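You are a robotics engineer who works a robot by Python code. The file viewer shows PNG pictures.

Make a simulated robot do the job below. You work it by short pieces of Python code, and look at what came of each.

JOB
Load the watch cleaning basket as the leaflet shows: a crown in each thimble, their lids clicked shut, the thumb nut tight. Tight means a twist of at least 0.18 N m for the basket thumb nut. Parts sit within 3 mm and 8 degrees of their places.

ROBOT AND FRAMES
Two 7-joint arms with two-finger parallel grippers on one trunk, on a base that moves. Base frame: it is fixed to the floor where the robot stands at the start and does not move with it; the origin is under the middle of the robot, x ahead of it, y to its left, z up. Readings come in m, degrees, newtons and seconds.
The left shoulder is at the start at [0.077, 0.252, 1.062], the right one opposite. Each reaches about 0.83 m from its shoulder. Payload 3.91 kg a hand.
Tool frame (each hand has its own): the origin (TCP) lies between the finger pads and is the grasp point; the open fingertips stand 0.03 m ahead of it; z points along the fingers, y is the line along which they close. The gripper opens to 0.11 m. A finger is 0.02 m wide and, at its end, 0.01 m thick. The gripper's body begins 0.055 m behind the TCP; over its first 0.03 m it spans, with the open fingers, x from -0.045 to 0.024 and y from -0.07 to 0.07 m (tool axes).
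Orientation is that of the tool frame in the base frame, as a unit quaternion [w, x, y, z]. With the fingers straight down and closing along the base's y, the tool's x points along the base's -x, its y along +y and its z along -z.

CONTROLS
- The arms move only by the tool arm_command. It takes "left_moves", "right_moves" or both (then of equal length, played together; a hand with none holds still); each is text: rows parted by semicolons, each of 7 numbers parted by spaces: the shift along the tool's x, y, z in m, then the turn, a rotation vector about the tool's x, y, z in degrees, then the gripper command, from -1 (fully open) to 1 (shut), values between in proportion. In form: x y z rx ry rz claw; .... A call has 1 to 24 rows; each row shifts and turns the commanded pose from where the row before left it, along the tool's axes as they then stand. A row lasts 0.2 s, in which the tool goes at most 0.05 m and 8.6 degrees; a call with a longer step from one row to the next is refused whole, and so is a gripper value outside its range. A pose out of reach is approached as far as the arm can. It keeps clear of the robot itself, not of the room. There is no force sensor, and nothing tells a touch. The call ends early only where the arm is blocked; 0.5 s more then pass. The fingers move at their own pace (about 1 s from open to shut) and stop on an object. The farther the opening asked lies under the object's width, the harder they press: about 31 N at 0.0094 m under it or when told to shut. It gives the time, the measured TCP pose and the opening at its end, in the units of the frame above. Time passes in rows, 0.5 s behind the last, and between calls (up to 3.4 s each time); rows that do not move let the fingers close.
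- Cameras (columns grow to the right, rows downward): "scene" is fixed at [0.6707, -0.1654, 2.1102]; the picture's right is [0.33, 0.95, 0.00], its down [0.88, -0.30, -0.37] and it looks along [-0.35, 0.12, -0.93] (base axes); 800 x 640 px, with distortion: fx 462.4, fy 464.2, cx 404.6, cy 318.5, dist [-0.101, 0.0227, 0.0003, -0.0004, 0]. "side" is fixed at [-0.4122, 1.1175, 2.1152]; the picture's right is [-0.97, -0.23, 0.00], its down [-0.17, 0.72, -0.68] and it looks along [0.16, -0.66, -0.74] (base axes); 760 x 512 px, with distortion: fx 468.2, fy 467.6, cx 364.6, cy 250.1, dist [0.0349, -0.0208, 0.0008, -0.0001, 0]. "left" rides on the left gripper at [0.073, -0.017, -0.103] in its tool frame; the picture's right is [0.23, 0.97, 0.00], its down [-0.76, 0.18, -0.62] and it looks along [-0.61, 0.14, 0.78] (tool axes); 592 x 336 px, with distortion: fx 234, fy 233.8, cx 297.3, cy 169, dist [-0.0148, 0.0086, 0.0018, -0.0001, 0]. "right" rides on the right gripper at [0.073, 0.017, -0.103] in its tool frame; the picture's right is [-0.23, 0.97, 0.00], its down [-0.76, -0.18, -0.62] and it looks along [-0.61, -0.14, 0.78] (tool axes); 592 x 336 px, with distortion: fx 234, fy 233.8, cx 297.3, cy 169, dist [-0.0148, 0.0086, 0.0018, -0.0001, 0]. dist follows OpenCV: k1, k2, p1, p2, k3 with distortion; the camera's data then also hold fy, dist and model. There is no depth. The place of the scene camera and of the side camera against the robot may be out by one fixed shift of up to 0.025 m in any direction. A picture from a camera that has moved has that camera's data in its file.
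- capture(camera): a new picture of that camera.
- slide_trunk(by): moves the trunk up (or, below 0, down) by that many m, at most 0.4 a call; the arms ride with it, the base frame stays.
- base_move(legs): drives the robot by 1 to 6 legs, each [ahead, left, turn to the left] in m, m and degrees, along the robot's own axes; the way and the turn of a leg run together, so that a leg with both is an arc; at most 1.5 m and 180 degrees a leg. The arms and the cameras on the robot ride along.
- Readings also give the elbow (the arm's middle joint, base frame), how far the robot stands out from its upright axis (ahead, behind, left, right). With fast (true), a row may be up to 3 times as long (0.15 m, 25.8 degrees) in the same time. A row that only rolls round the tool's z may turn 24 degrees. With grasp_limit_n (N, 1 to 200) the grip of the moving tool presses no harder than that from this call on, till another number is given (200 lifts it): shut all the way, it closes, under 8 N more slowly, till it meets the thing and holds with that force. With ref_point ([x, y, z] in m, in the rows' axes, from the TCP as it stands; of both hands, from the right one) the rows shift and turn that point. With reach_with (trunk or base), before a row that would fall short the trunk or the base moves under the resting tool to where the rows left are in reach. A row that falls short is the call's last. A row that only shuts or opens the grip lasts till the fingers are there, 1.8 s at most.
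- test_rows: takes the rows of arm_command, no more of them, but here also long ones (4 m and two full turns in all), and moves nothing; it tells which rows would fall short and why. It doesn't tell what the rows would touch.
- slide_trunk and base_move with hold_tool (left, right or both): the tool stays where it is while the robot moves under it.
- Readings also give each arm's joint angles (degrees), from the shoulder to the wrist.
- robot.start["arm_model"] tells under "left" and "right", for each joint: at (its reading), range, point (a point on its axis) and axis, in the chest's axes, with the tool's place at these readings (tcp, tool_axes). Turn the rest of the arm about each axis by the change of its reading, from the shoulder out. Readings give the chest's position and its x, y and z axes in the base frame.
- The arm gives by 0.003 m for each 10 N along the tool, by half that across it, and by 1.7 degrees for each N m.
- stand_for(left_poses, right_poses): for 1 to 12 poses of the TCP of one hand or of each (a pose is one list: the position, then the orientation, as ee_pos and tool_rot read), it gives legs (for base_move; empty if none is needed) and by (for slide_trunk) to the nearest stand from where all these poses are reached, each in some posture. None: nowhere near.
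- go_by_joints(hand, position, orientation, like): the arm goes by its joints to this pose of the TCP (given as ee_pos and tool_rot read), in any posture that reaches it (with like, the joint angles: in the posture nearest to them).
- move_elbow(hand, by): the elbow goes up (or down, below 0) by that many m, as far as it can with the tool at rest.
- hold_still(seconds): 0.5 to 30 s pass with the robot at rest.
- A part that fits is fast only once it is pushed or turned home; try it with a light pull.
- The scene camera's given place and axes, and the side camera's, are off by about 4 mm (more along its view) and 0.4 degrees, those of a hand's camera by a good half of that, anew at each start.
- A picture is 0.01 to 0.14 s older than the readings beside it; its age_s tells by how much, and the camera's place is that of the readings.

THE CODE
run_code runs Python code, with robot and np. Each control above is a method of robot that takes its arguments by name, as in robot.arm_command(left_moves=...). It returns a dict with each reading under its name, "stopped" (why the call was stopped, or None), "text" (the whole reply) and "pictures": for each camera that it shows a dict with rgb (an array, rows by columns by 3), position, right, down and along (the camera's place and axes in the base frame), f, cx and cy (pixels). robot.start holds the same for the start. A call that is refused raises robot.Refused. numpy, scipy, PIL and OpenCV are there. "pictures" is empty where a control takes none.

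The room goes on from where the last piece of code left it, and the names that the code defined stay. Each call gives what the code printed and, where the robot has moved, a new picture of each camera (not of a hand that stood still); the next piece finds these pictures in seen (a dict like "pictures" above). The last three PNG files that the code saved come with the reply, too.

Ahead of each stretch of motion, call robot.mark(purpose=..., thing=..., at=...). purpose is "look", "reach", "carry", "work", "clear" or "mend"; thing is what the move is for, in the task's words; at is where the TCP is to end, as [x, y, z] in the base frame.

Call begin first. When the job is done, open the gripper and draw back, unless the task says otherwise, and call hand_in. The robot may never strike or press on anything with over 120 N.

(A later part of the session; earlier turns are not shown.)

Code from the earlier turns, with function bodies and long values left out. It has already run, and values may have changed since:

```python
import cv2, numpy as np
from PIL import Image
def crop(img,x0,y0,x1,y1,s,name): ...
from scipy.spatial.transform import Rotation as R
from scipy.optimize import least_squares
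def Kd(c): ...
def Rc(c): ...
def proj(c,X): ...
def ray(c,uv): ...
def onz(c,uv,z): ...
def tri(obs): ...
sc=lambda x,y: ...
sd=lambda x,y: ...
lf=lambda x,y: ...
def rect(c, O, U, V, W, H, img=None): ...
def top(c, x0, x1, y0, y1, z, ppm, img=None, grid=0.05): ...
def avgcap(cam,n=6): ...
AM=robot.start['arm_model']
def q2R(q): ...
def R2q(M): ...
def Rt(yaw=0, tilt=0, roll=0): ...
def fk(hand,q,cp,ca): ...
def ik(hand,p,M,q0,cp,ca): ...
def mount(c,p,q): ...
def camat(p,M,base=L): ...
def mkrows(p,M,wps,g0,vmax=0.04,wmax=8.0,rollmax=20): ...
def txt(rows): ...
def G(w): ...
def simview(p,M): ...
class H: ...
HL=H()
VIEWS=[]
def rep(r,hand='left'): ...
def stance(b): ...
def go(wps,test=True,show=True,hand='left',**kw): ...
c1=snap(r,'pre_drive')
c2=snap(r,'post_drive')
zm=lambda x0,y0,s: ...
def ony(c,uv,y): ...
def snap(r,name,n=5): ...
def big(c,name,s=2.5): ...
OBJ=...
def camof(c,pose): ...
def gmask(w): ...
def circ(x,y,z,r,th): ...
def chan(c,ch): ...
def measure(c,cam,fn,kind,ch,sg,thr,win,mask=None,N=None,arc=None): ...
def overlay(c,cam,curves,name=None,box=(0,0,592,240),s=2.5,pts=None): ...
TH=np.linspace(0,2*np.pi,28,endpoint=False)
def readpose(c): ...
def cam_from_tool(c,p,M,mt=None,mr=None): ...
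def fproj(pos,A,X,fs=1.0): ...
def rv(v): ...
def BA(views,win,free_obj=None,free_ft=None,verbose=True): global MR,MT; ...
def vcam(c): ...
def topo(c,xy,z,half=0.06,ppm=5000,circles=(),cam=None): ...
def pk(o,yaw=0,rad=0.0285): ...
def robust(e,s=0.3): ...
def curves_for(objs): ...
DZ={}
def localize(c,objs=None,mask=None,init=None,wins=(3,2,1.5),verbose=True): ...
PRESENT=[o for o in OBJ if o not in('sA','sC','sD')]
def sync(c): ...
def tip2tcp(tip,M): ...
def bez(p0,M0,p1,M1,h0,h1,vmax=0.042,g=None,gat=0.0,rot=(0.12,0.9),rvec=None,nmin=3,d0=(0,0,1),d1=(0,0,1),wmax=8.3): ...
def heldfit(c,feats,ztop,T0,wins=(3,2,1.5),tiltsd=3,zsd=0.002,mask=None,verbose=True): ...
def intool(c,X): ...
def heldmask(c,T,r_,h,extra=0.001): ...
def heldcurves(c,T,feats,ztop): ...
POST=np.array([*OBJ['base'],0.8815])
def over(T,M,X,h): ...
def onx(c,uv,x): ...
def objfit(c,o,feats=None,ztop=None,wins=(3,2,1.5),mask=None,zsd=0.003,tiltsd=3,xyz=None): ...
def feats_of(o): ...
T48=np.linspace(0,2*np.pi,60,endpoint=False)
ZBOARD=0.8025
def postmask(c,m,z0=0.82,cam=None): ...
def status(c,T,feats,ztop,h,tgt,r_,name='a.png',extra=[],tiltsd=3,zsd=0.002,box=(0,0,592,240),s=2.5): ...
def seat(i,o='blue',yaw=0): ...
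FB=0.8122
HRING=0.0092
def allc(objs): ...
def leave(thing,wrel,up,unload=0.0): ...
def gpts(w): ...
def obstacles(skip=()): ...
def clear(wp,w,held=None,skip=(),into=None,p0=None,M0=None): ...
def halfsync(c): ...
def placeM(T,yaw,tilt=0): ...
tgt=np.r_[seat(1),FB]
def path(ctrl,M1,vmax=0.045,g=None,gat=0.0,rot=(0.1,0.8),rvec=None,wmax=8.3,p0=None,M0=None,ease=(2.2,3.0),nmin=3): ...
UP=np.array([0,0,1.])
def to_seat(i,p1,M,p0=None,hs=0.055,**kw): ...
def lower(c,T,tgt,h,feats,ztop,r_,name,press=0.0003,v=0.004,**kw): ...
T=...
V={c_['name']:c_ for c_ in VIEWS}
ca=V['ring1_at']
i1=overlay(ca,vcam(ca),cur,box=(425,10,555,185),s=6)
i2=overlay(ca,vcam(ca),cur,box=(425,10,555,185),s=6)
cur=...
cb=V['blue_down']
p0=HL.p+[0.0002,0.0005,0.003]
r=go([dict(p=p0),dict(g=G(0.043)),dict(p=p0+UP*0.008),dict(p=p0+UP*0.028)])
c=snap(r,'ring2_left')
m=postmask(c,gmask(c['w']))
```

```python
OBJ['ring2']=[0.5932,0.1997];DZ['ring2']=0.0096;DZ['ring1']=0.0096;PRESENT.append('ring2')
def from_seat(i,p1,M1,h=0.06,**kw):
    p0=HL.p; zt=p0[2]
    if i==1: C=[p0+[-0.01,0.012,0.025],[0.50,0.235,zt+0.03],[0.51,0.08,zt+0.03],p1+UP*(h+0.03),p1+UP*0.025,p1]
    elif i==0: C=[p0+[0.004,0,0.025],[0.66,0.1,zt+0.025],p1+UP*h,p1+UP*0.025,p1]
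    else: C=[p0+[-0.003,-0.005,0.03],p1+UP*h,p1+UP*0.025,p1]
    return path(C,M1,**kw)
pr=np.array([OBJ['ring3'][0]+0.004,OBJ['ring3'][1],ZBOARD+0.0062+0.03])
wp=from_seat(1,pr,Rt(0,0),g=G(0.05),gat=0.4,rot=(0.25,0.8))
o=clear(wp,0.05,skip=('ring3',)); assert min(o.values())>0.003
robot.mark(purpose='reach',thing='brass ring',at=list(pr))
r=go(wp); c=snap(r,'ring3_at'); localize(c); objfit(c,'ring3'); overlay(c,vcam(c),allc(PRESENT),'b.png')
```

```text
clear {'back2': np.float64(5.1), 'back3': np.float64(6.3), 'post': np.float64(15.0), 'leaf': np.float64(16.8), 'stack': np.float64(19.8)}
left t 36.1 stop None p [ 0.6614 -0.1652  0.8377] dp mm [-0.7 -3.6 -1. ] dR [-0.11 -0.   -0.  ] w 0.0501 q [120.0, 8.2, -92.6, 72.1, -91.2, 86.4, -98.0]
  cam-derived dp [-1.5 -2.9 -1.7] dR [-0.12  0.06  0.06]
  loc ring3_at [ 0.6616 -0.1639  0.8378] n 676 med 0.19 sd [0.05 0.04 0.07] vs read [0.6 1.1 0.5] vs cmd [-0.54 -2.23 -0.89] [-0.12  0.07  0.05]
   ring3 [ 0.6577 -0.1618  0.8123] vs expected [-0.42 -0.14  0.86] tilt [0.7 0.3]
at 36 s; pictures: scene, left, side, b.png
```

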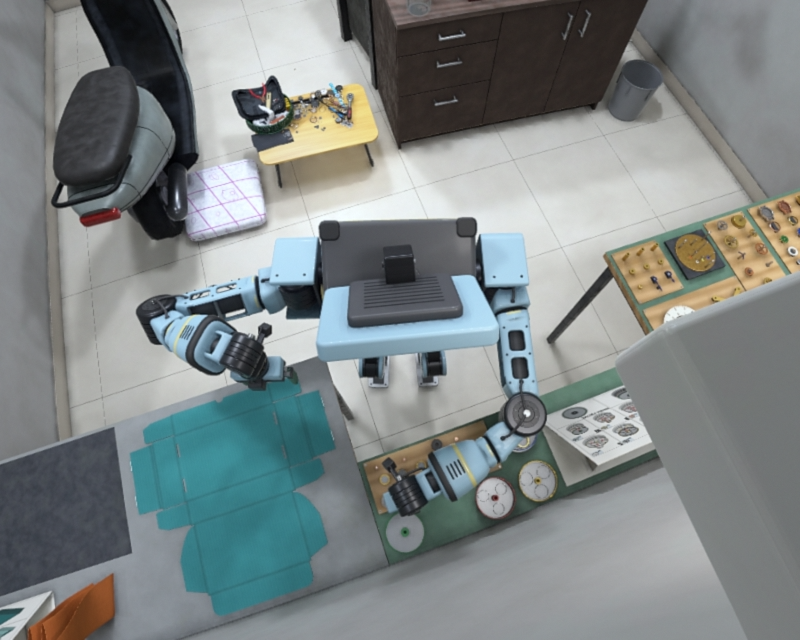

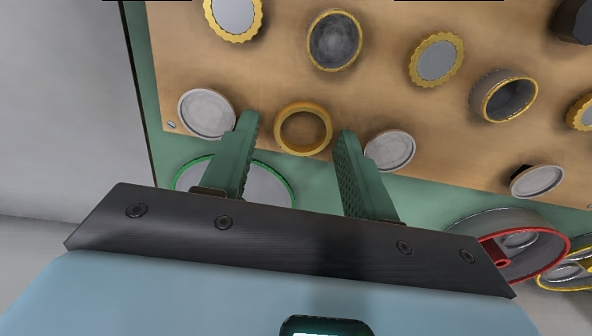

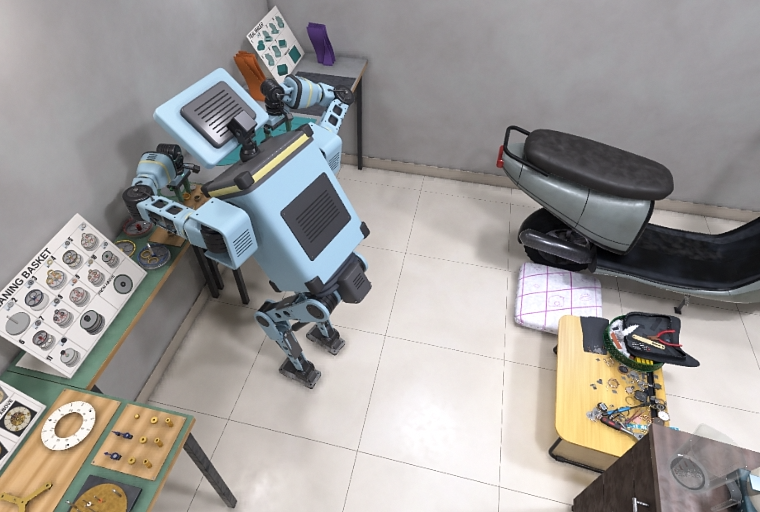

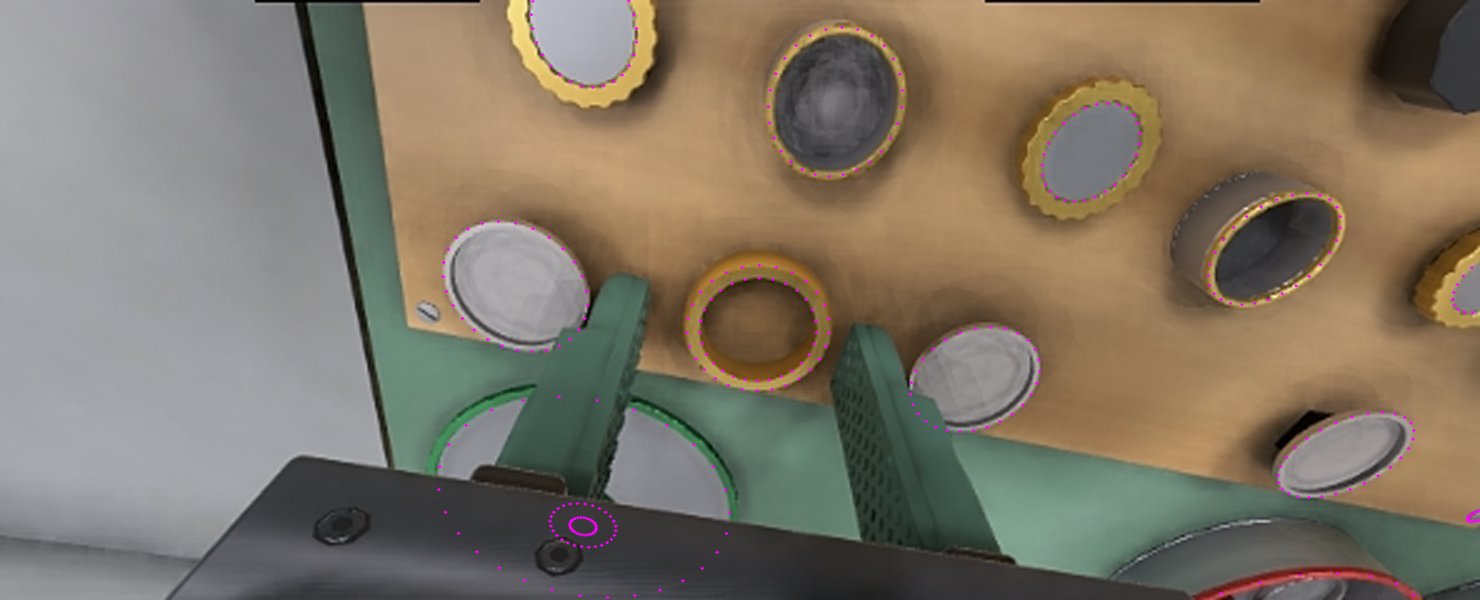

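```python
T=intool(c,[*OBJ['ring3'],0.8117]);T[0][1]=0; halfsync(c)
tgt=np.r_[seat(2),FB]; M=Rt(60,0)
p1=over(T,M,tgt+[0,0,0.0065],HRING); PRESENT.remove('ring3')
wp=to_seat(2,p1,M,rot=(0.1,0.75)); o=clear(wp,0.036,(T,0.018,HRING),into=True)
assert o['post']>0.005 and min(o.values())>0.002
robot.mark(purpose='carry',thing='brass ring',at=list(p1-[0,0,0.0065]))
r=go([dict(g=1)]+wp,grasp_limit_n=10); c=snap(r,'ring3_over')
T,d=status(c,T,['ringi','ringo'],0.8115,HRING,tgt,0.018,extra=[circ(*seat(2),FB+0.003,0.02,TH)],zsd=0.0005)
objfit(c,'blue',mask=postmask(c,heldmask(c,T,0.018,HRING)))
```

```text
clear {'stack': np.float64(2.5), 'post': np.float64(6.2), 'back2': np.float64(9.9), 'back3': np.float64(12.1), 'th3': np.float64(20.3)}
left t 40.4 stop None p [0.594  0.1535 0.8542] dp mm [-0.6  0.2  0.2] dR [-0. -0.  0.] w 0.0354 q [120.3, 66.0, -92.2, 127.6, -92.9, 87.4, -40.3]
  cam-derived dp [-0.5 -0.3  0.1] dR [-0.04  0.03  0.12]
  held [ 4.2736  0.0951 26.1658] shift [-0.85  0.09 -0.06] tilt [-0.29  0.07] n 89 med 0.09 sd [0.23 0.08 0.43 1.26 1.02]
  loc ring3_over [0.5954 0.1529 0.8542] n 198 med 0.11 sd [0.09 0.14 0.15] vs read [ 1.4 -0.3  0.1] vs cmd [ 0.84 -0.41  0.18] [-0.05  0.3  -0.33]
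  part bottom - target [ 0.1572 -1.0747  6.6362] axis [ 0.1607 -0.2925]
   blue [0.6069 0.1747 0.8258] vs expected [-0.19 -0.26  0.53] tilt [ 0.1 -0.3]
at 40 s; pictures: scene, left, side, a.png
```

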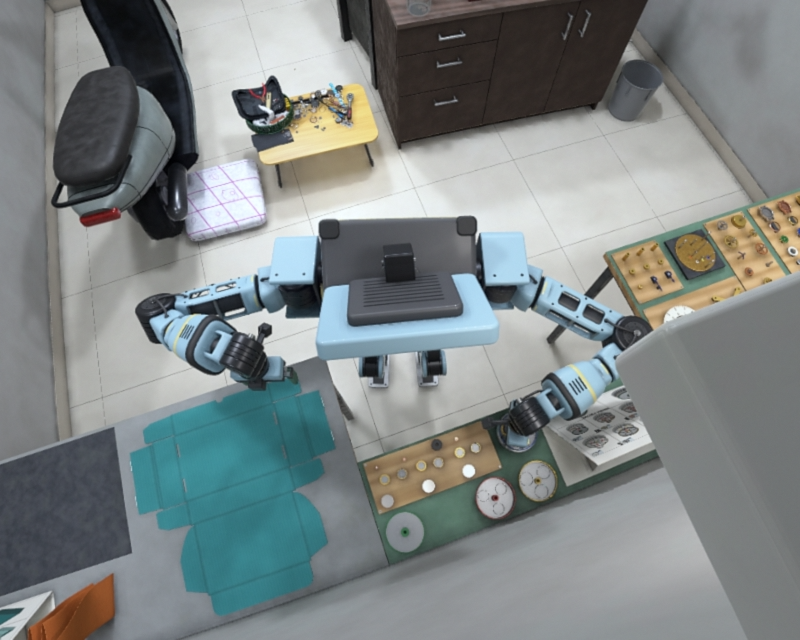

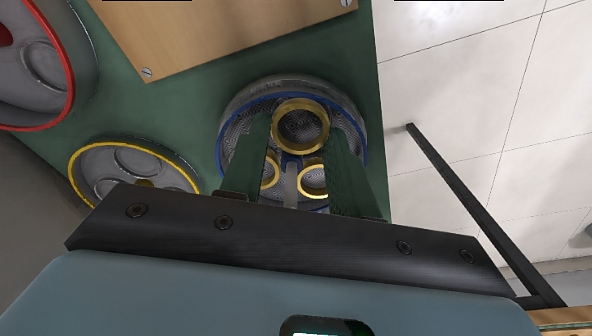

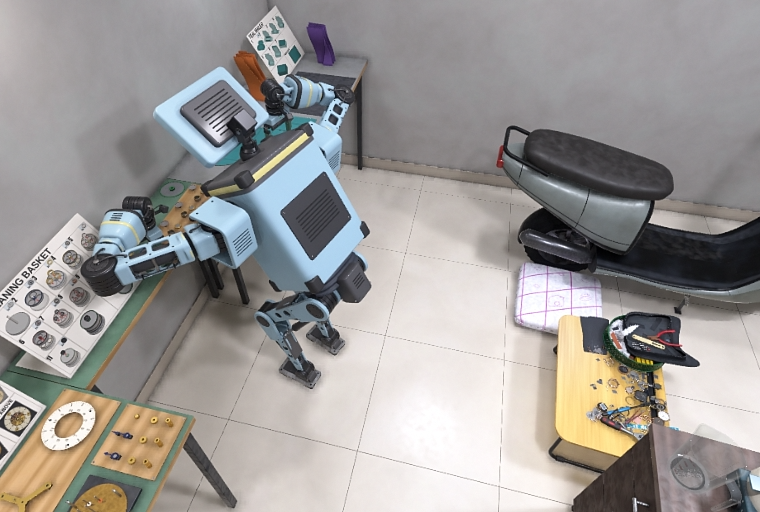

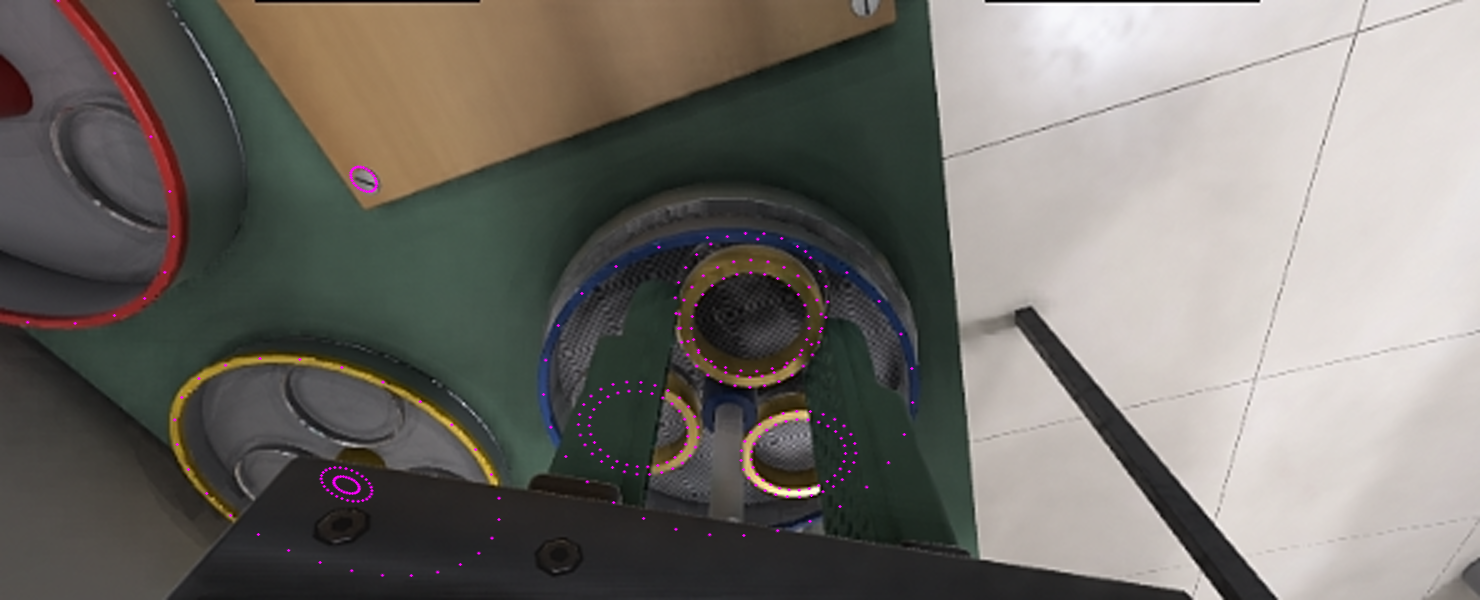

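```python
c,T,d=lower(c,T,tgt,HRING,['ringi','ringo'],0.8115,0.018,'ring3_down',press=-0.0005,zsd=0.0005,tiltsd=1,name_=None) if False else lower(c,T,tgt,HRING,['ringi','ringo'],0.8115,0.018,'ring3_down',press=-0.0005,zsd=0.0005,tiltsd=1)
assert d[2]<0.003 and np.hypot(*d[:2])<0.0014
wp,p0=leave('brass ring',0.043,0.03,unload=max(0,c['tp'][2]-HL.p[2]-0.0005))
r=go(wp,show=False); c=snap(r,'ring3_left'); m=postmask(c,gmask(c['w']));localize(c,mask=m)
OBJ['ring3']=list(tgt[:2]);DZ['ring3']=0.0096
for o in('ring3','ring2','ring1','blue'): objfit(c,o,mask=m)
overlay(c,vcam(c),allc(PRESENT+['ring3']),'a.png',box=(200,30,400,200),s=6)
V={c_['name']:c_ for c_ in VIEWS}
print('leaf corner',tri([(vcam(V['ring2_over']),np.array([870,175])/2.5-.3),(vcam(V['blue_down']),np.array([1003,312])/2.5-.3),(vcam(V['ring1_over']),np.array([1033,222])/2.5-.3),(vcam(c2),np.array([1047.5,95])/2.5-.3)]))
print('from-above centre',tri([(vcam(V['blue_over']),np.array([1170,344])/2.5-.3),(vcam(V['blue_down']),np.array([1294,531])/2.5-.3),(vcam(V['ring1_over']),np.array([1378,441])/2.5-.3),(vcam(c2),np.array([1228,229])/2.5-.3),(vcam(c1),np.array([707,423])/2.5-.3)]))
print('step10',tri([(vcam(c2),np.array([1151,431])/2.5-.3),(cam_from_tool(V['leaflet'],*readpose(V['leaflet'])),np.array([186,20.5]))]))
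```

```text
left t 41.3 stop None p [0.5944 0.1529 0.8478] dp mm [-0.9 -1.  -0.3] dR [ 0.05 -0.3   0.34] w 0.0354 q [119.6, 66.2, -92.5, 127.5, -93.7, 86.8, -40.5]
  cam-derived dp [-0.2  1.3  0.1] dR [ 0.05 -0.28  0.37]
  held [ 4.1937  0.1006 26.2019] shift [ 0.08  0.01 -0.04] tilt [ 0.4  -0.03] n 97 med 0.12 sd [0.22 0.08 0.4  1.03 0.89]
  loc ring3_down [0.5958 0.1539 0.8483] n 199 med 0.10 sd [0.08 0.12 0.14] vs read [ 1.  -0.2  0.3] vs cmd [0.56 0.01 0.25] [0.   0.   0.01]
  part bottom - target [0.5602 0.0278 0.7134] axis [0.3856 0.0369]
  cam-derived dp [-0.3 -1.2  1.1] dR [ 0.01 -0.38  0.38]
  loc ring3_left [0.5958 0.1538 0.879 ] n 306 med 0.19 sd [0.1  0.14 0.16] vs read [1.3 1.2 0.3] vs cmd [ 0.54 -0.13  0.91] [-0.15 -0.11  0.06]
   ring3 [0.5934 0.1501 0.8209] vs expected [ 0.55 -0.18 -0.16] tilt [0.4 1. ]
   ring2 [0.5933 0.1998 0.8208] vs expected [ 0.11  0.09 -0.33] tilt [0.2 0.1]
   ring1 [0.6354 0.1759 0.8207] vs expected [ 0.08  0.31 -0.36] tilt [0.6 0. ]
   blue [0.6069 0.1747 0.8259] vs expected [-0.23 -0.34  0.58] tilt [0.1 0.1]
leaf corner (array([0.5954, 0.2446, 0.8016]), [array([0.4, 0. ]), array([0.3, 0.3]), array([ 1.1, -0.3]), array([-0.9, -0.2])])
from-above centre (array([0.6167, 0.3345, 0.8424]), [array([-0.1, -0. ]), array([-0.1, -0.3]), array([0.9, 0.2]), array([-0.1,  0.3]), array([-0. , -0.2])])
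step10 (array([0.6666, 0.294 , 0.9298]), [array([0.2, 1.3]), array([-0.3, -1.3])])
at 43 s; pictures: scene, left, side, a.png
```

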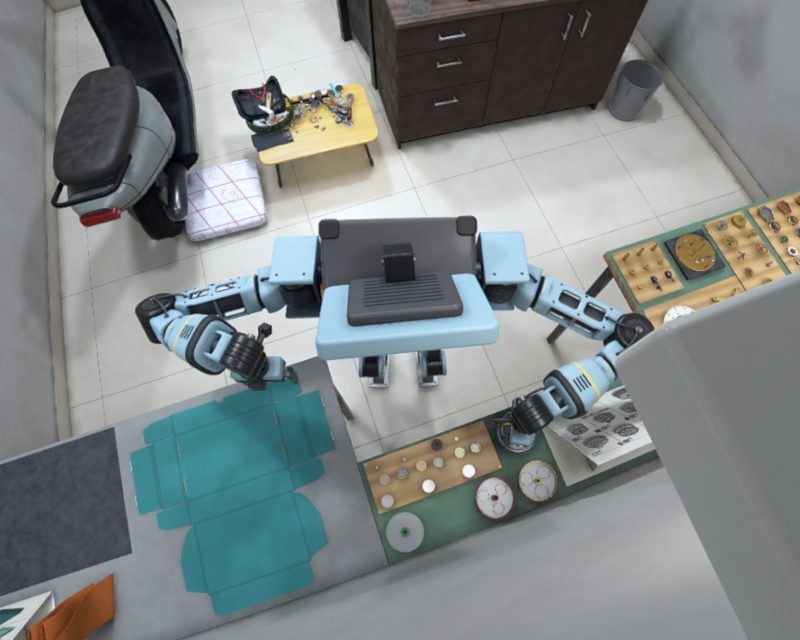

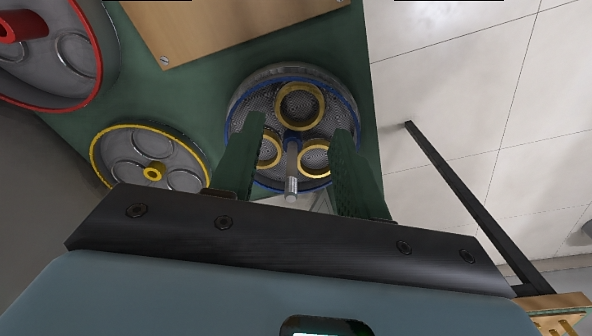

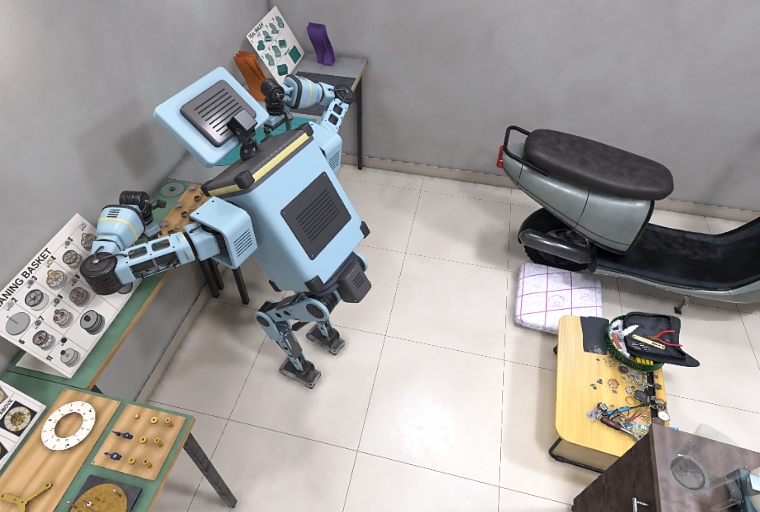

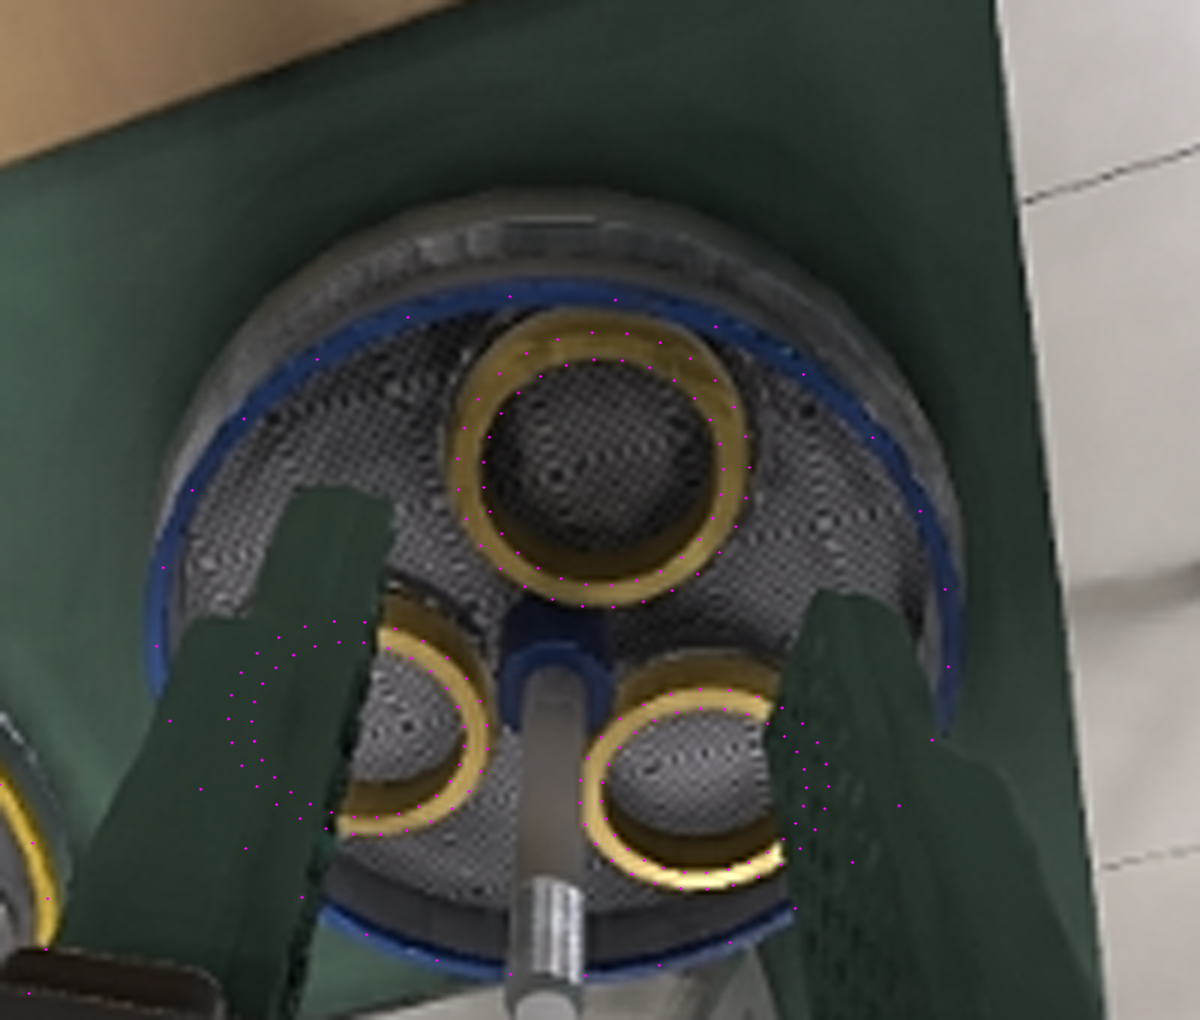

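```python
OBJ['ring3']=[0.5934,0.1501];PRESENT.append('ring3')
for o in('ring1','ring2','ring3'): DZ[o]=0.0094
CP,CA=np.array(r['chest position']),r['chest axes']; qn=np.array(r['left_joint angles'])
def leafdist(X):
    X=np.atleast_2d(X); e=np.array([0.485,0,0.874]); o=np.array([0.594,0.2446,0.80]); n=np.array([-0.874,0,0.485])
    d=X-o; a=d@e; return np.sqrt((d@n)**2+np.maximum(-d[:,1],0)**2+np.maximum(a-0.315,0)**2)
def armclear(p,M,q0=None,elz=1.07):
    rg=np.array(AM['left']['range']);q0=qn if q0 is None else q0
    def f(q):
        a,b,pts=fk('left',q,CP,CA); return np.r_[(a-p)*100,R.from_matrix(b.T@M).as_rotvec()*30,(pts[3][2]-elz)*3]
    s=least_squares(f,np.clip(q0,rg[:,0]+1,rg[:,1]-1),bounds=(rg[:,0],rg[:,1])); a,b,pts=fk('left',s.x,CP,CA)
    F=np.linspace(pts[3],pts[5],20); Gp=gpts(0.03)[:-24]@M.T+p; W=np.linspace(p-0.13*M[:,2],p-0.22*M[:,2],6)
    return dict(fore=leafdist(F).min()-0.05,grip=leafdist(Gp).min(),wrist=leafdist(W).min()-0.055,wall=min(0.802-Gp[:,0].max(),0.802-W[:,0].max()-0.055),err=np.linalg.norm(a-p)),s.x
for yaw,tilt in [(0,20),(20,20),(30,20),(40,20),(20,25),(30,25),(40,25),(50,25),(30,30),(45,30)]:
    M=Rt(yaw,tilt); a,q=armclear(tip2tcp([0.7449,0.1743,0.808],M),M); b,q2=armclear(tip2tcp([0.607,0.175,0.835],M),M)
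    print(yaw,tilt,{k:round(v*1e3) for k,v in a.items()},q.round(),q2.round())
for c_ in VIEWS[-6:]: print(c_['name'],fk('left',c_['q'],*c_['chest'])[2][3])
```

```text
0 20 {'fore': 19, 'grip': 14, 'wrist': 16, 'wall': 44, 'err': 0} [ 126.   63. -103.  112. -111.   72. -109.] [ 126.   73. -100.  141. -114.   84.  -92.]
20 20 {'fore': 26, 'grip': 29, 'wrist': 35, 'wall': 26, 'err': 0} [ 125.   59. -103.  110. -112.   80.  -88.] [ 125.   67.  -99.  139. -113.   92.  -70.]
30 20 {'fore': 27, 'grip': 31, 'wrist': 44, 'wall': 18, 'err': 0} [ 125.   57. -103.  108. -112.   83.  -78.] [ 125.   65.  -98.  137. -111.   95.  -59.]
40 20 {'fore': 26, 'grip': 36, 'wrist': 52, 'wall': 11, 'err': 0} [ 125.   55. -102.  106. -110.   87.  -69.] [ 125.   62.  -98.  135. -108.   98.  -49.]
20 25 {'fore': 36, 'grip': 29, 'wrist': 38, 'wall': 33, 'err': 0} [ 125.   59. -105.  113. -118.   80.  -83.] [ 125.   66. -101.  142. -118.   94.  -66.]
30 25 {'fore': 36, 'grip': 35, 'wrist': 49, 'wall': 25, 'err': 0} [ 125.   56. -104.  111. -117.   85.  -74.] [ 125.   63. -101.  140. -116.   98.  -55.]
40 25 {'fore': 35, 'grip': 45, 'wrist': 59, 'wall': 17, 'err': 0} [ 125.   54. -104.  108. -115.   89.  -65.] [ 125.   60. -100.  137. -112.  102.  -46.]
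50 25 {'fore': 33, 'grip': 48, 'wrist': 69, 'wall': 11, 'err': 0} [ 125.   51. -104.  104. -112.   92.  -57.] [ 124.   57.  -99.  134. -109.  104.  -36.]
30 30 {'fore': 44, 'grip': 43, 'wrist': 55, 'wall': 32, 'err': 0} [ 125.   55. -106.  113. -122.   86.  -70.] [ 125.   60. -103.  141. -120.  101.  -52.]
45 30 {'fore': 41, 'grip': 49, 'wrist': 72, 'wall': 20, 'err': 0} [ 125.   51. -106.  108. -118.   93.  -57.] [ 125.   56. -102.  136. -114.  106.  -37.]
ring2_down [0.4772 0.4794 1.0551]
ring2_left [0.4772 0.4801 1.0615]
ring3_at [0.5871 0.1356 1.0472]
ring3_over [0.5105 0.4496 1.06  ]
ring3_down [0.5096 0.4503 1.0579]
ring3_left [0.5092 0.4506 1.0671]
at 43 s; pictures: none, as the robot has not moved
```

```python
halfsync(c)
M=Rt(25,18); fw=np.array([np.cos(np.radians(25)),np.sin(np.radians(25)),0])
pg=tip2tcp(np.r_[OBJ['yellow'],0.8068]+0.0035*fw,M)
wp=path([HL.p+[0,-0.015,0.05],[0.66,0.09,0.95],pg+[-0.01,-0.01,0.07],pg+UP*0.03,pg],M,g=G(0.032),gat=0.35,rot=(0.2,0.75),vmax=0.04,ease=(2.2,4))
o=clear(wp,0.04,skip=('yellow',))
print([{k:round(v*1e3) for k,v in armclear(w['p'],w['M'],elz=1.06)[0].items()} for w in wp[-5:]]); print(np.array([w['p'] for w in wp]))
assert min(o.values())>0.005
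robot.mark(purpose='reach',thing='yellow tray',at=list(pg))
r=go(wp); c=snap(r,'yellow_at'); localize(c); objfit(c,'yellow'); overlay(c,vcam(c),allc(PRESENT),'b.png')
```

```text
clear {'leaf': np.float64(8.4), 'post': np.float64(10.4), 'wall': np.float64(15.2), 'stack': np.float64(22.4), 'red': np.float64(35.2)}
[{'fore': 53, 'grip': 34, 'wrist': 58, 'wall': 34, 'err': 0}, {'fore': 37, 'grip': 28, 'wrist': 44, 'wall': 21, 'err': 0}, {'fore': 28, 'grip': 27, 'wrist': 37, 'wall': 18, 'err': 0}, {'fore': 21, 'grip': 30, 'wrist': 36, 'wall': 15, 'err': 0}, {'fore': 19, 'grip': 31, 'wrist': 37, 'wall': 15, 'err': 0}]
[[0.5968 0.1498 0.8894]
 [0.6105 0.138  0.9108]
 [0.6437 0.1301 0.9222]
 [0.6791 0.1356 0.9159]
 [0.7087 0.1487 0.8987]
 [0.7285 0.1621 0.876 ]
 [0.7374 0.1697 0.8552]
 [0.7395 0.1717 0.8408]
 [0.7397 0.1719 0.8353]]
left t 45.3 stop None p [0.7386 0.1725 0.8356] dp mm [-1.1  0.6  0.3] dR [ 0.31 -0.31  0.06] w 0.037 q [121.9, 58.4, -97.7, 107.3, -111.1, 83.6, -85.6]
  cam-derived dp [-0.5 -0.4  1.2] dR [ 0.25 -0.34  0.23]
  loc yellow_at [0.7388 0.1715 0.8356] n 193 med 0.23 sd [0.05 0.08 0.08] vs read [-0.2 -0.8 -0.9] vs cmd [-0.9  -0.43  0.24] [ 0.24 -0.13  0.  ]
   yellow [0.7449 0.1744 0.8105] vs expected [-0.    0.09  0.42] tilt [0.6 0.3]
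at 45 s; pictures: scene, left, side, b.png
```

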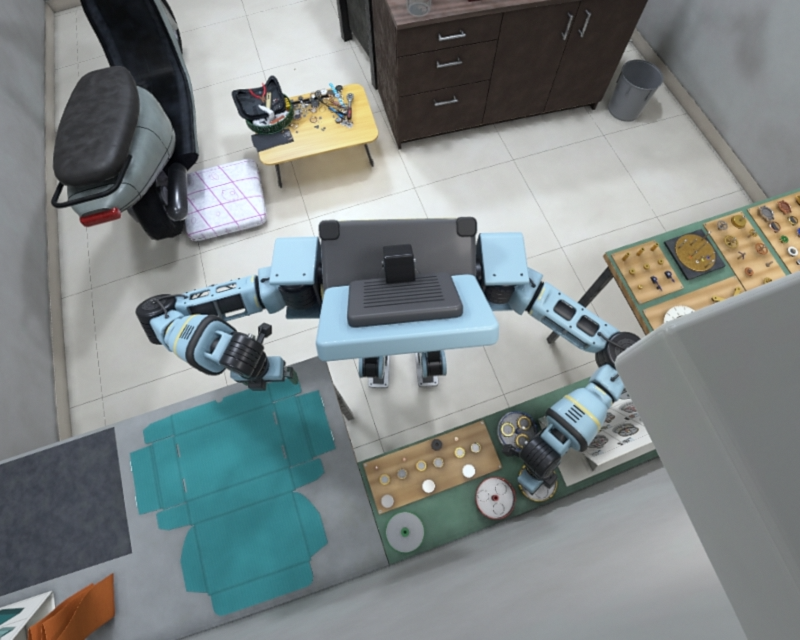

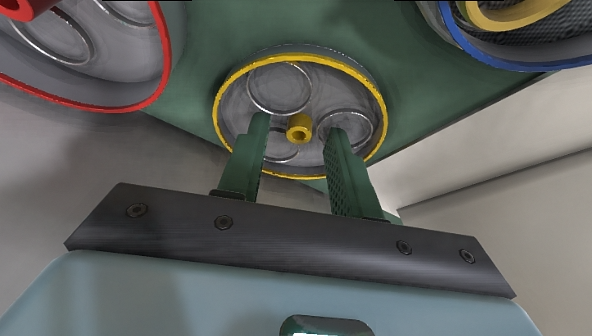

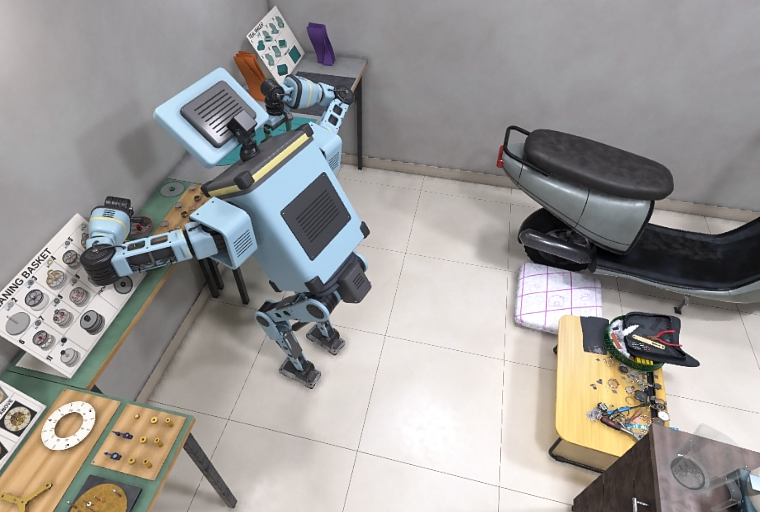

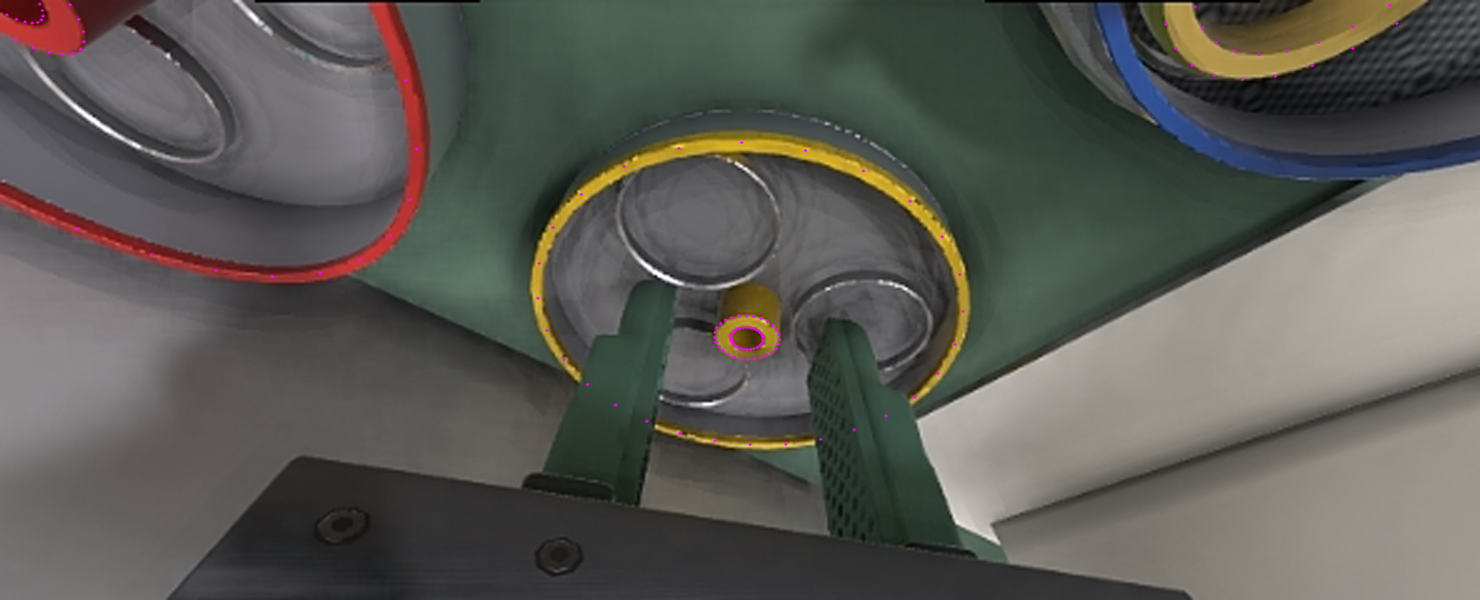

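```python
rr=robot.capture(camera='left'); print({k:v for k,v in rr.items() if k!='pictures'})
tips=[[x,s*(c['w']/2+y),z] for s in(-1,1) for x in(-.0095,.0095) for y in(0,0.01) for z in(0.03,)]
W_=np.array(tips)@c['tM'].T+c['tp']; print(W_)
Image.fromarray(topo(c,OBJ['yellow'],0.8025,ppm=7000,circles=[(*p,0.018) for p in pk('yellow')]+[(x,y,0.0004) for x,y,z in W_])).save('a.png')
```

```text
{'stopped': None, 'text': 'taken', 'taken': ''}
[[0.7633 0.1626 0.81  ]
 [0.7675 0.1535 0.81  ]
 [0.7469 0.1549 0.8041]
 [0.7511 0.1459 0.804 ]
 [0.7476 0.1961 0.8101]
 [0.7434 0.2051 0.8101]
 [0.7313 0.1885 0.8042]
 [0.727  0.1975 0.8042]]
at 45 s; pictures: a.png
```

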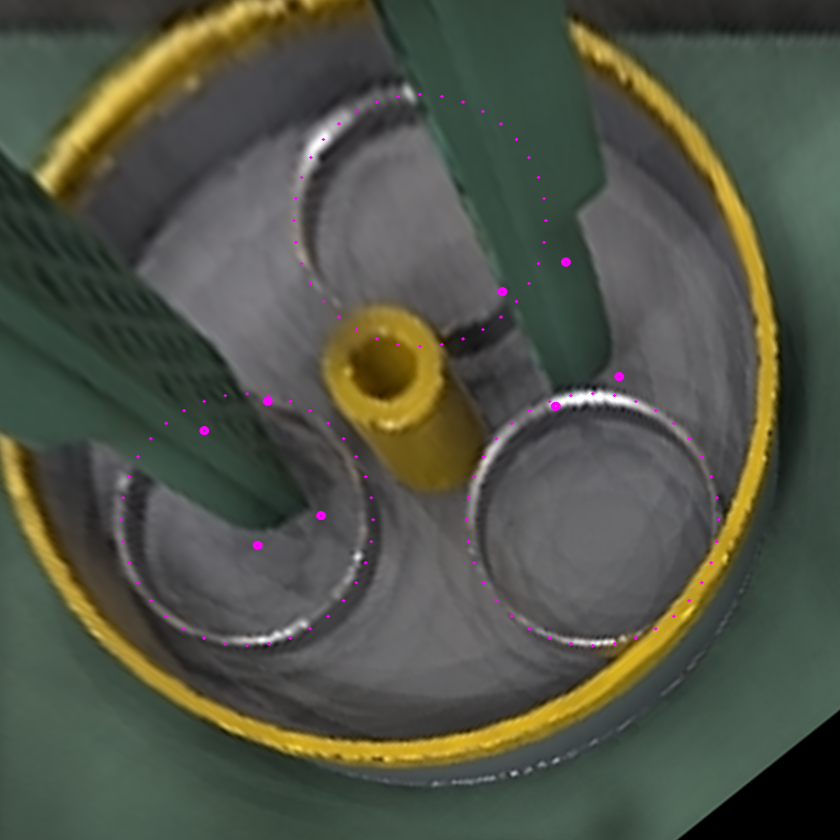

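```python
r=go([dict(p=HL.p+[0.0005,0.0002,0.0017]),dict(g=1)],grasp_limit_n=15)
c=snap(r,'yellow_grip'); PRESENT.remove('yellow'); localize(c)
T=heldfit(c,['yrim','yhole'],0.8105,intool(c,[*OBJ['yellow'],0.8105]))
overlay(c,vcam(c),allc(PRESENT)+heldcurves(c,T,['yrim','yhole'],0.8105),'a.png',box=(200,30,400,200),s=6)
```

```text
left t 46.6 stop None p [0.7382 0.1727 0.839 ] dp mm [-2.   0.6  2. ] dR [ 0.31 -0.31  0.06] w 0.0152 q [122.1, 58.5, -97.5, 107.4, -110.9, 83.8, -85.7]
  cam-derived dp [-1.8  0.4  1.8] dR [ 0.29 -0.35  0.08]
  loc yellow_grip [0.7386 0.1717 0.8385] n 82 med 0.13 sd [0.07 0.11 0.16] vs read [ 0.1 -1.2 -0.8] vs cmd [-1.6  -0.4   1.47] [ 0.35 -0.33  0.03]
  held [ 1.7548  0.1568 27.8287] shift [0.04 0.6  1.05] tilt [0.32 0.1 ] n 79 med 0.10 sd [0.09 0.06 0.15 0.28 0.29]
at 47 s; pictures: scene, left, side, a.png
```

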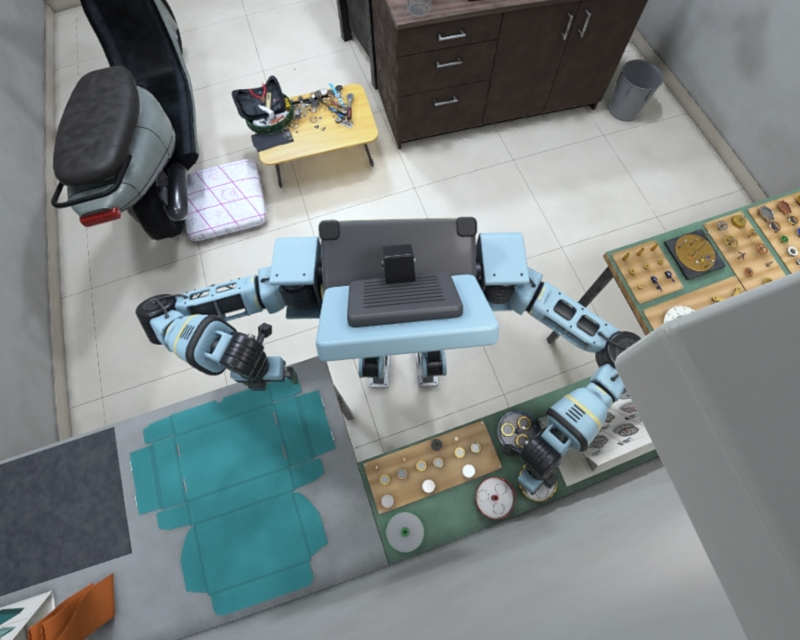

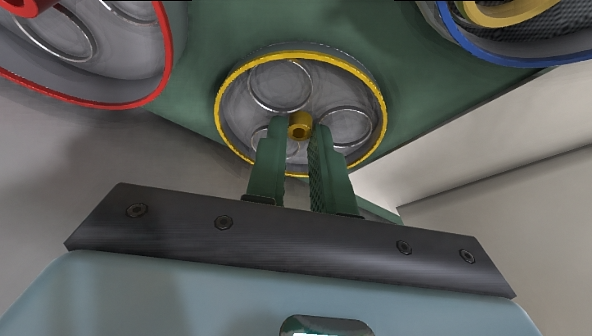

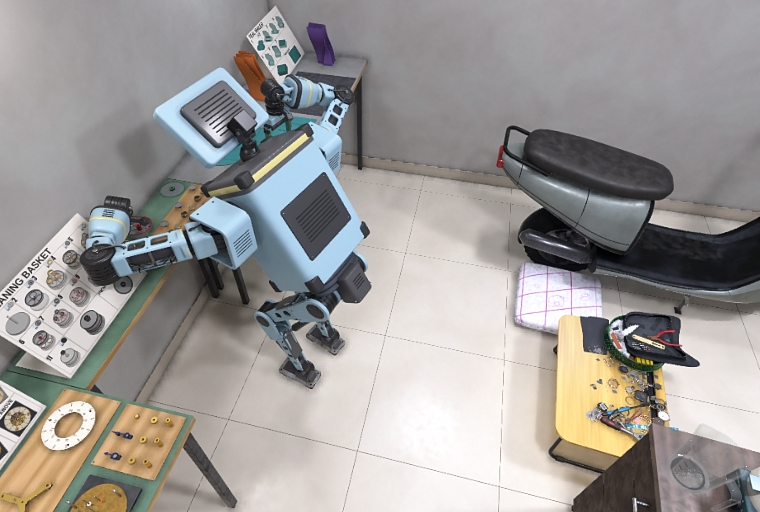

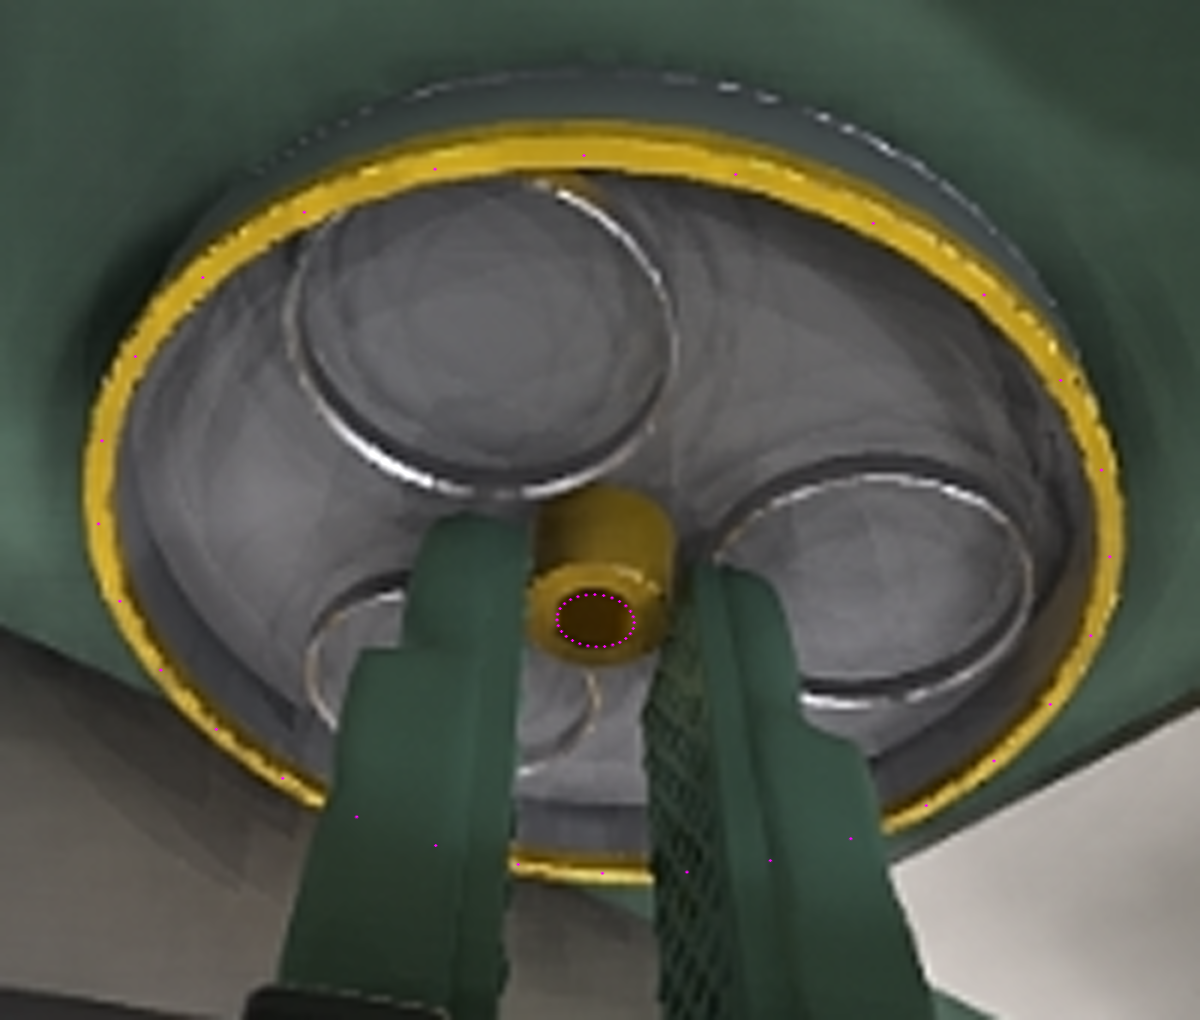

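```python
halfsync(c); M=Rt(25,18); HY=0.012
p1=over(T,M,POST+UP*0.007,HY)
wp=path([HL.p+UP*0.09,HL.p+[-0.03,-0.005,0.115],p1+[0.01,0,0.022],p1],M,vmax=0.025)
o=clear(wp,0.016,(T,0.052,HY)); print(np.array([w['p']+w['M']@T[0]-[0,0,HY] for w in wp]))
print(min(armclear(w['p'],w['M'],elz=1.06)[0]['fore'] for w in wp[:4]))
assert min(o.values())>0.004
robot.mark(purpose='carry',thing='yellow tray',at=list(p1-UP*0.062))
r=go(wp); c=snap(r,'yellow_over')
PRESENT+=['base']; PRESENT.remove('base')
T,d=status(c,T,['yrim','yhole'],0.8105,HY,POST,0.052)
```

```text
clear {'wall': np.float64(4.3), 'leaf': np.float64(8.6), 'post': np.float64(9.1), 'red': np.float64(21.5), 'stack': np.float64(32.6)}
[[0.7456 0.175  0.8066]
 [0.7444 0.1749 0.8254]
 [0.7399 0.1744 0.8494]
 [0.7298 0.1738 0.8715]
 [0.7126 0.1733 0.8887]
 [0.6905 0.1731 0.8989]
 [0.6665 0.1733 0.9032]
 [0.6421 0.1738 0.9029]
 [0.6215 0.1744 0.8985]
 [0.6101 0.1748 0.8923]
 [0.6071 0.1748 0.8885]]
0.023141629740023775
left t 49.3 stop None p [0.6002 0.171  0.9261] dp mm [-0.7 -0.8 -1.4] dR [ 0.31 -0.31  0.06] w 0.0152 q [132.8, 66.4, -92.0, 136.4, -98.6, 99.3, -68.6]
  cam-derived dp [-0.2 -2.  -1.5] dR [ 0.23 -0.4   0.1 ]
  held [ 1.7676  0.162  27.7827] shift [-0.03 -0.01  0.04] tilt [0.01 0.13] n 77 med 0.11 sd [0.09 0.06 0.16 0.3  0.32]
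  loc yellow_over [0.6005 0.1713 0.927 ] n 230 med 0.11 sd [0.14 0.19 0.28] vs read [-0.1  0.7  0.5] vs cmd [-0.37 -0.42 -0.53] [ 0.25 -0.37 -0.2 ]
  part bottom - target [-0.1395 -0.2985  6.5677] axis [0.2941 0.3257]
at 49 s; pictures: scene, left, side, a.png
```

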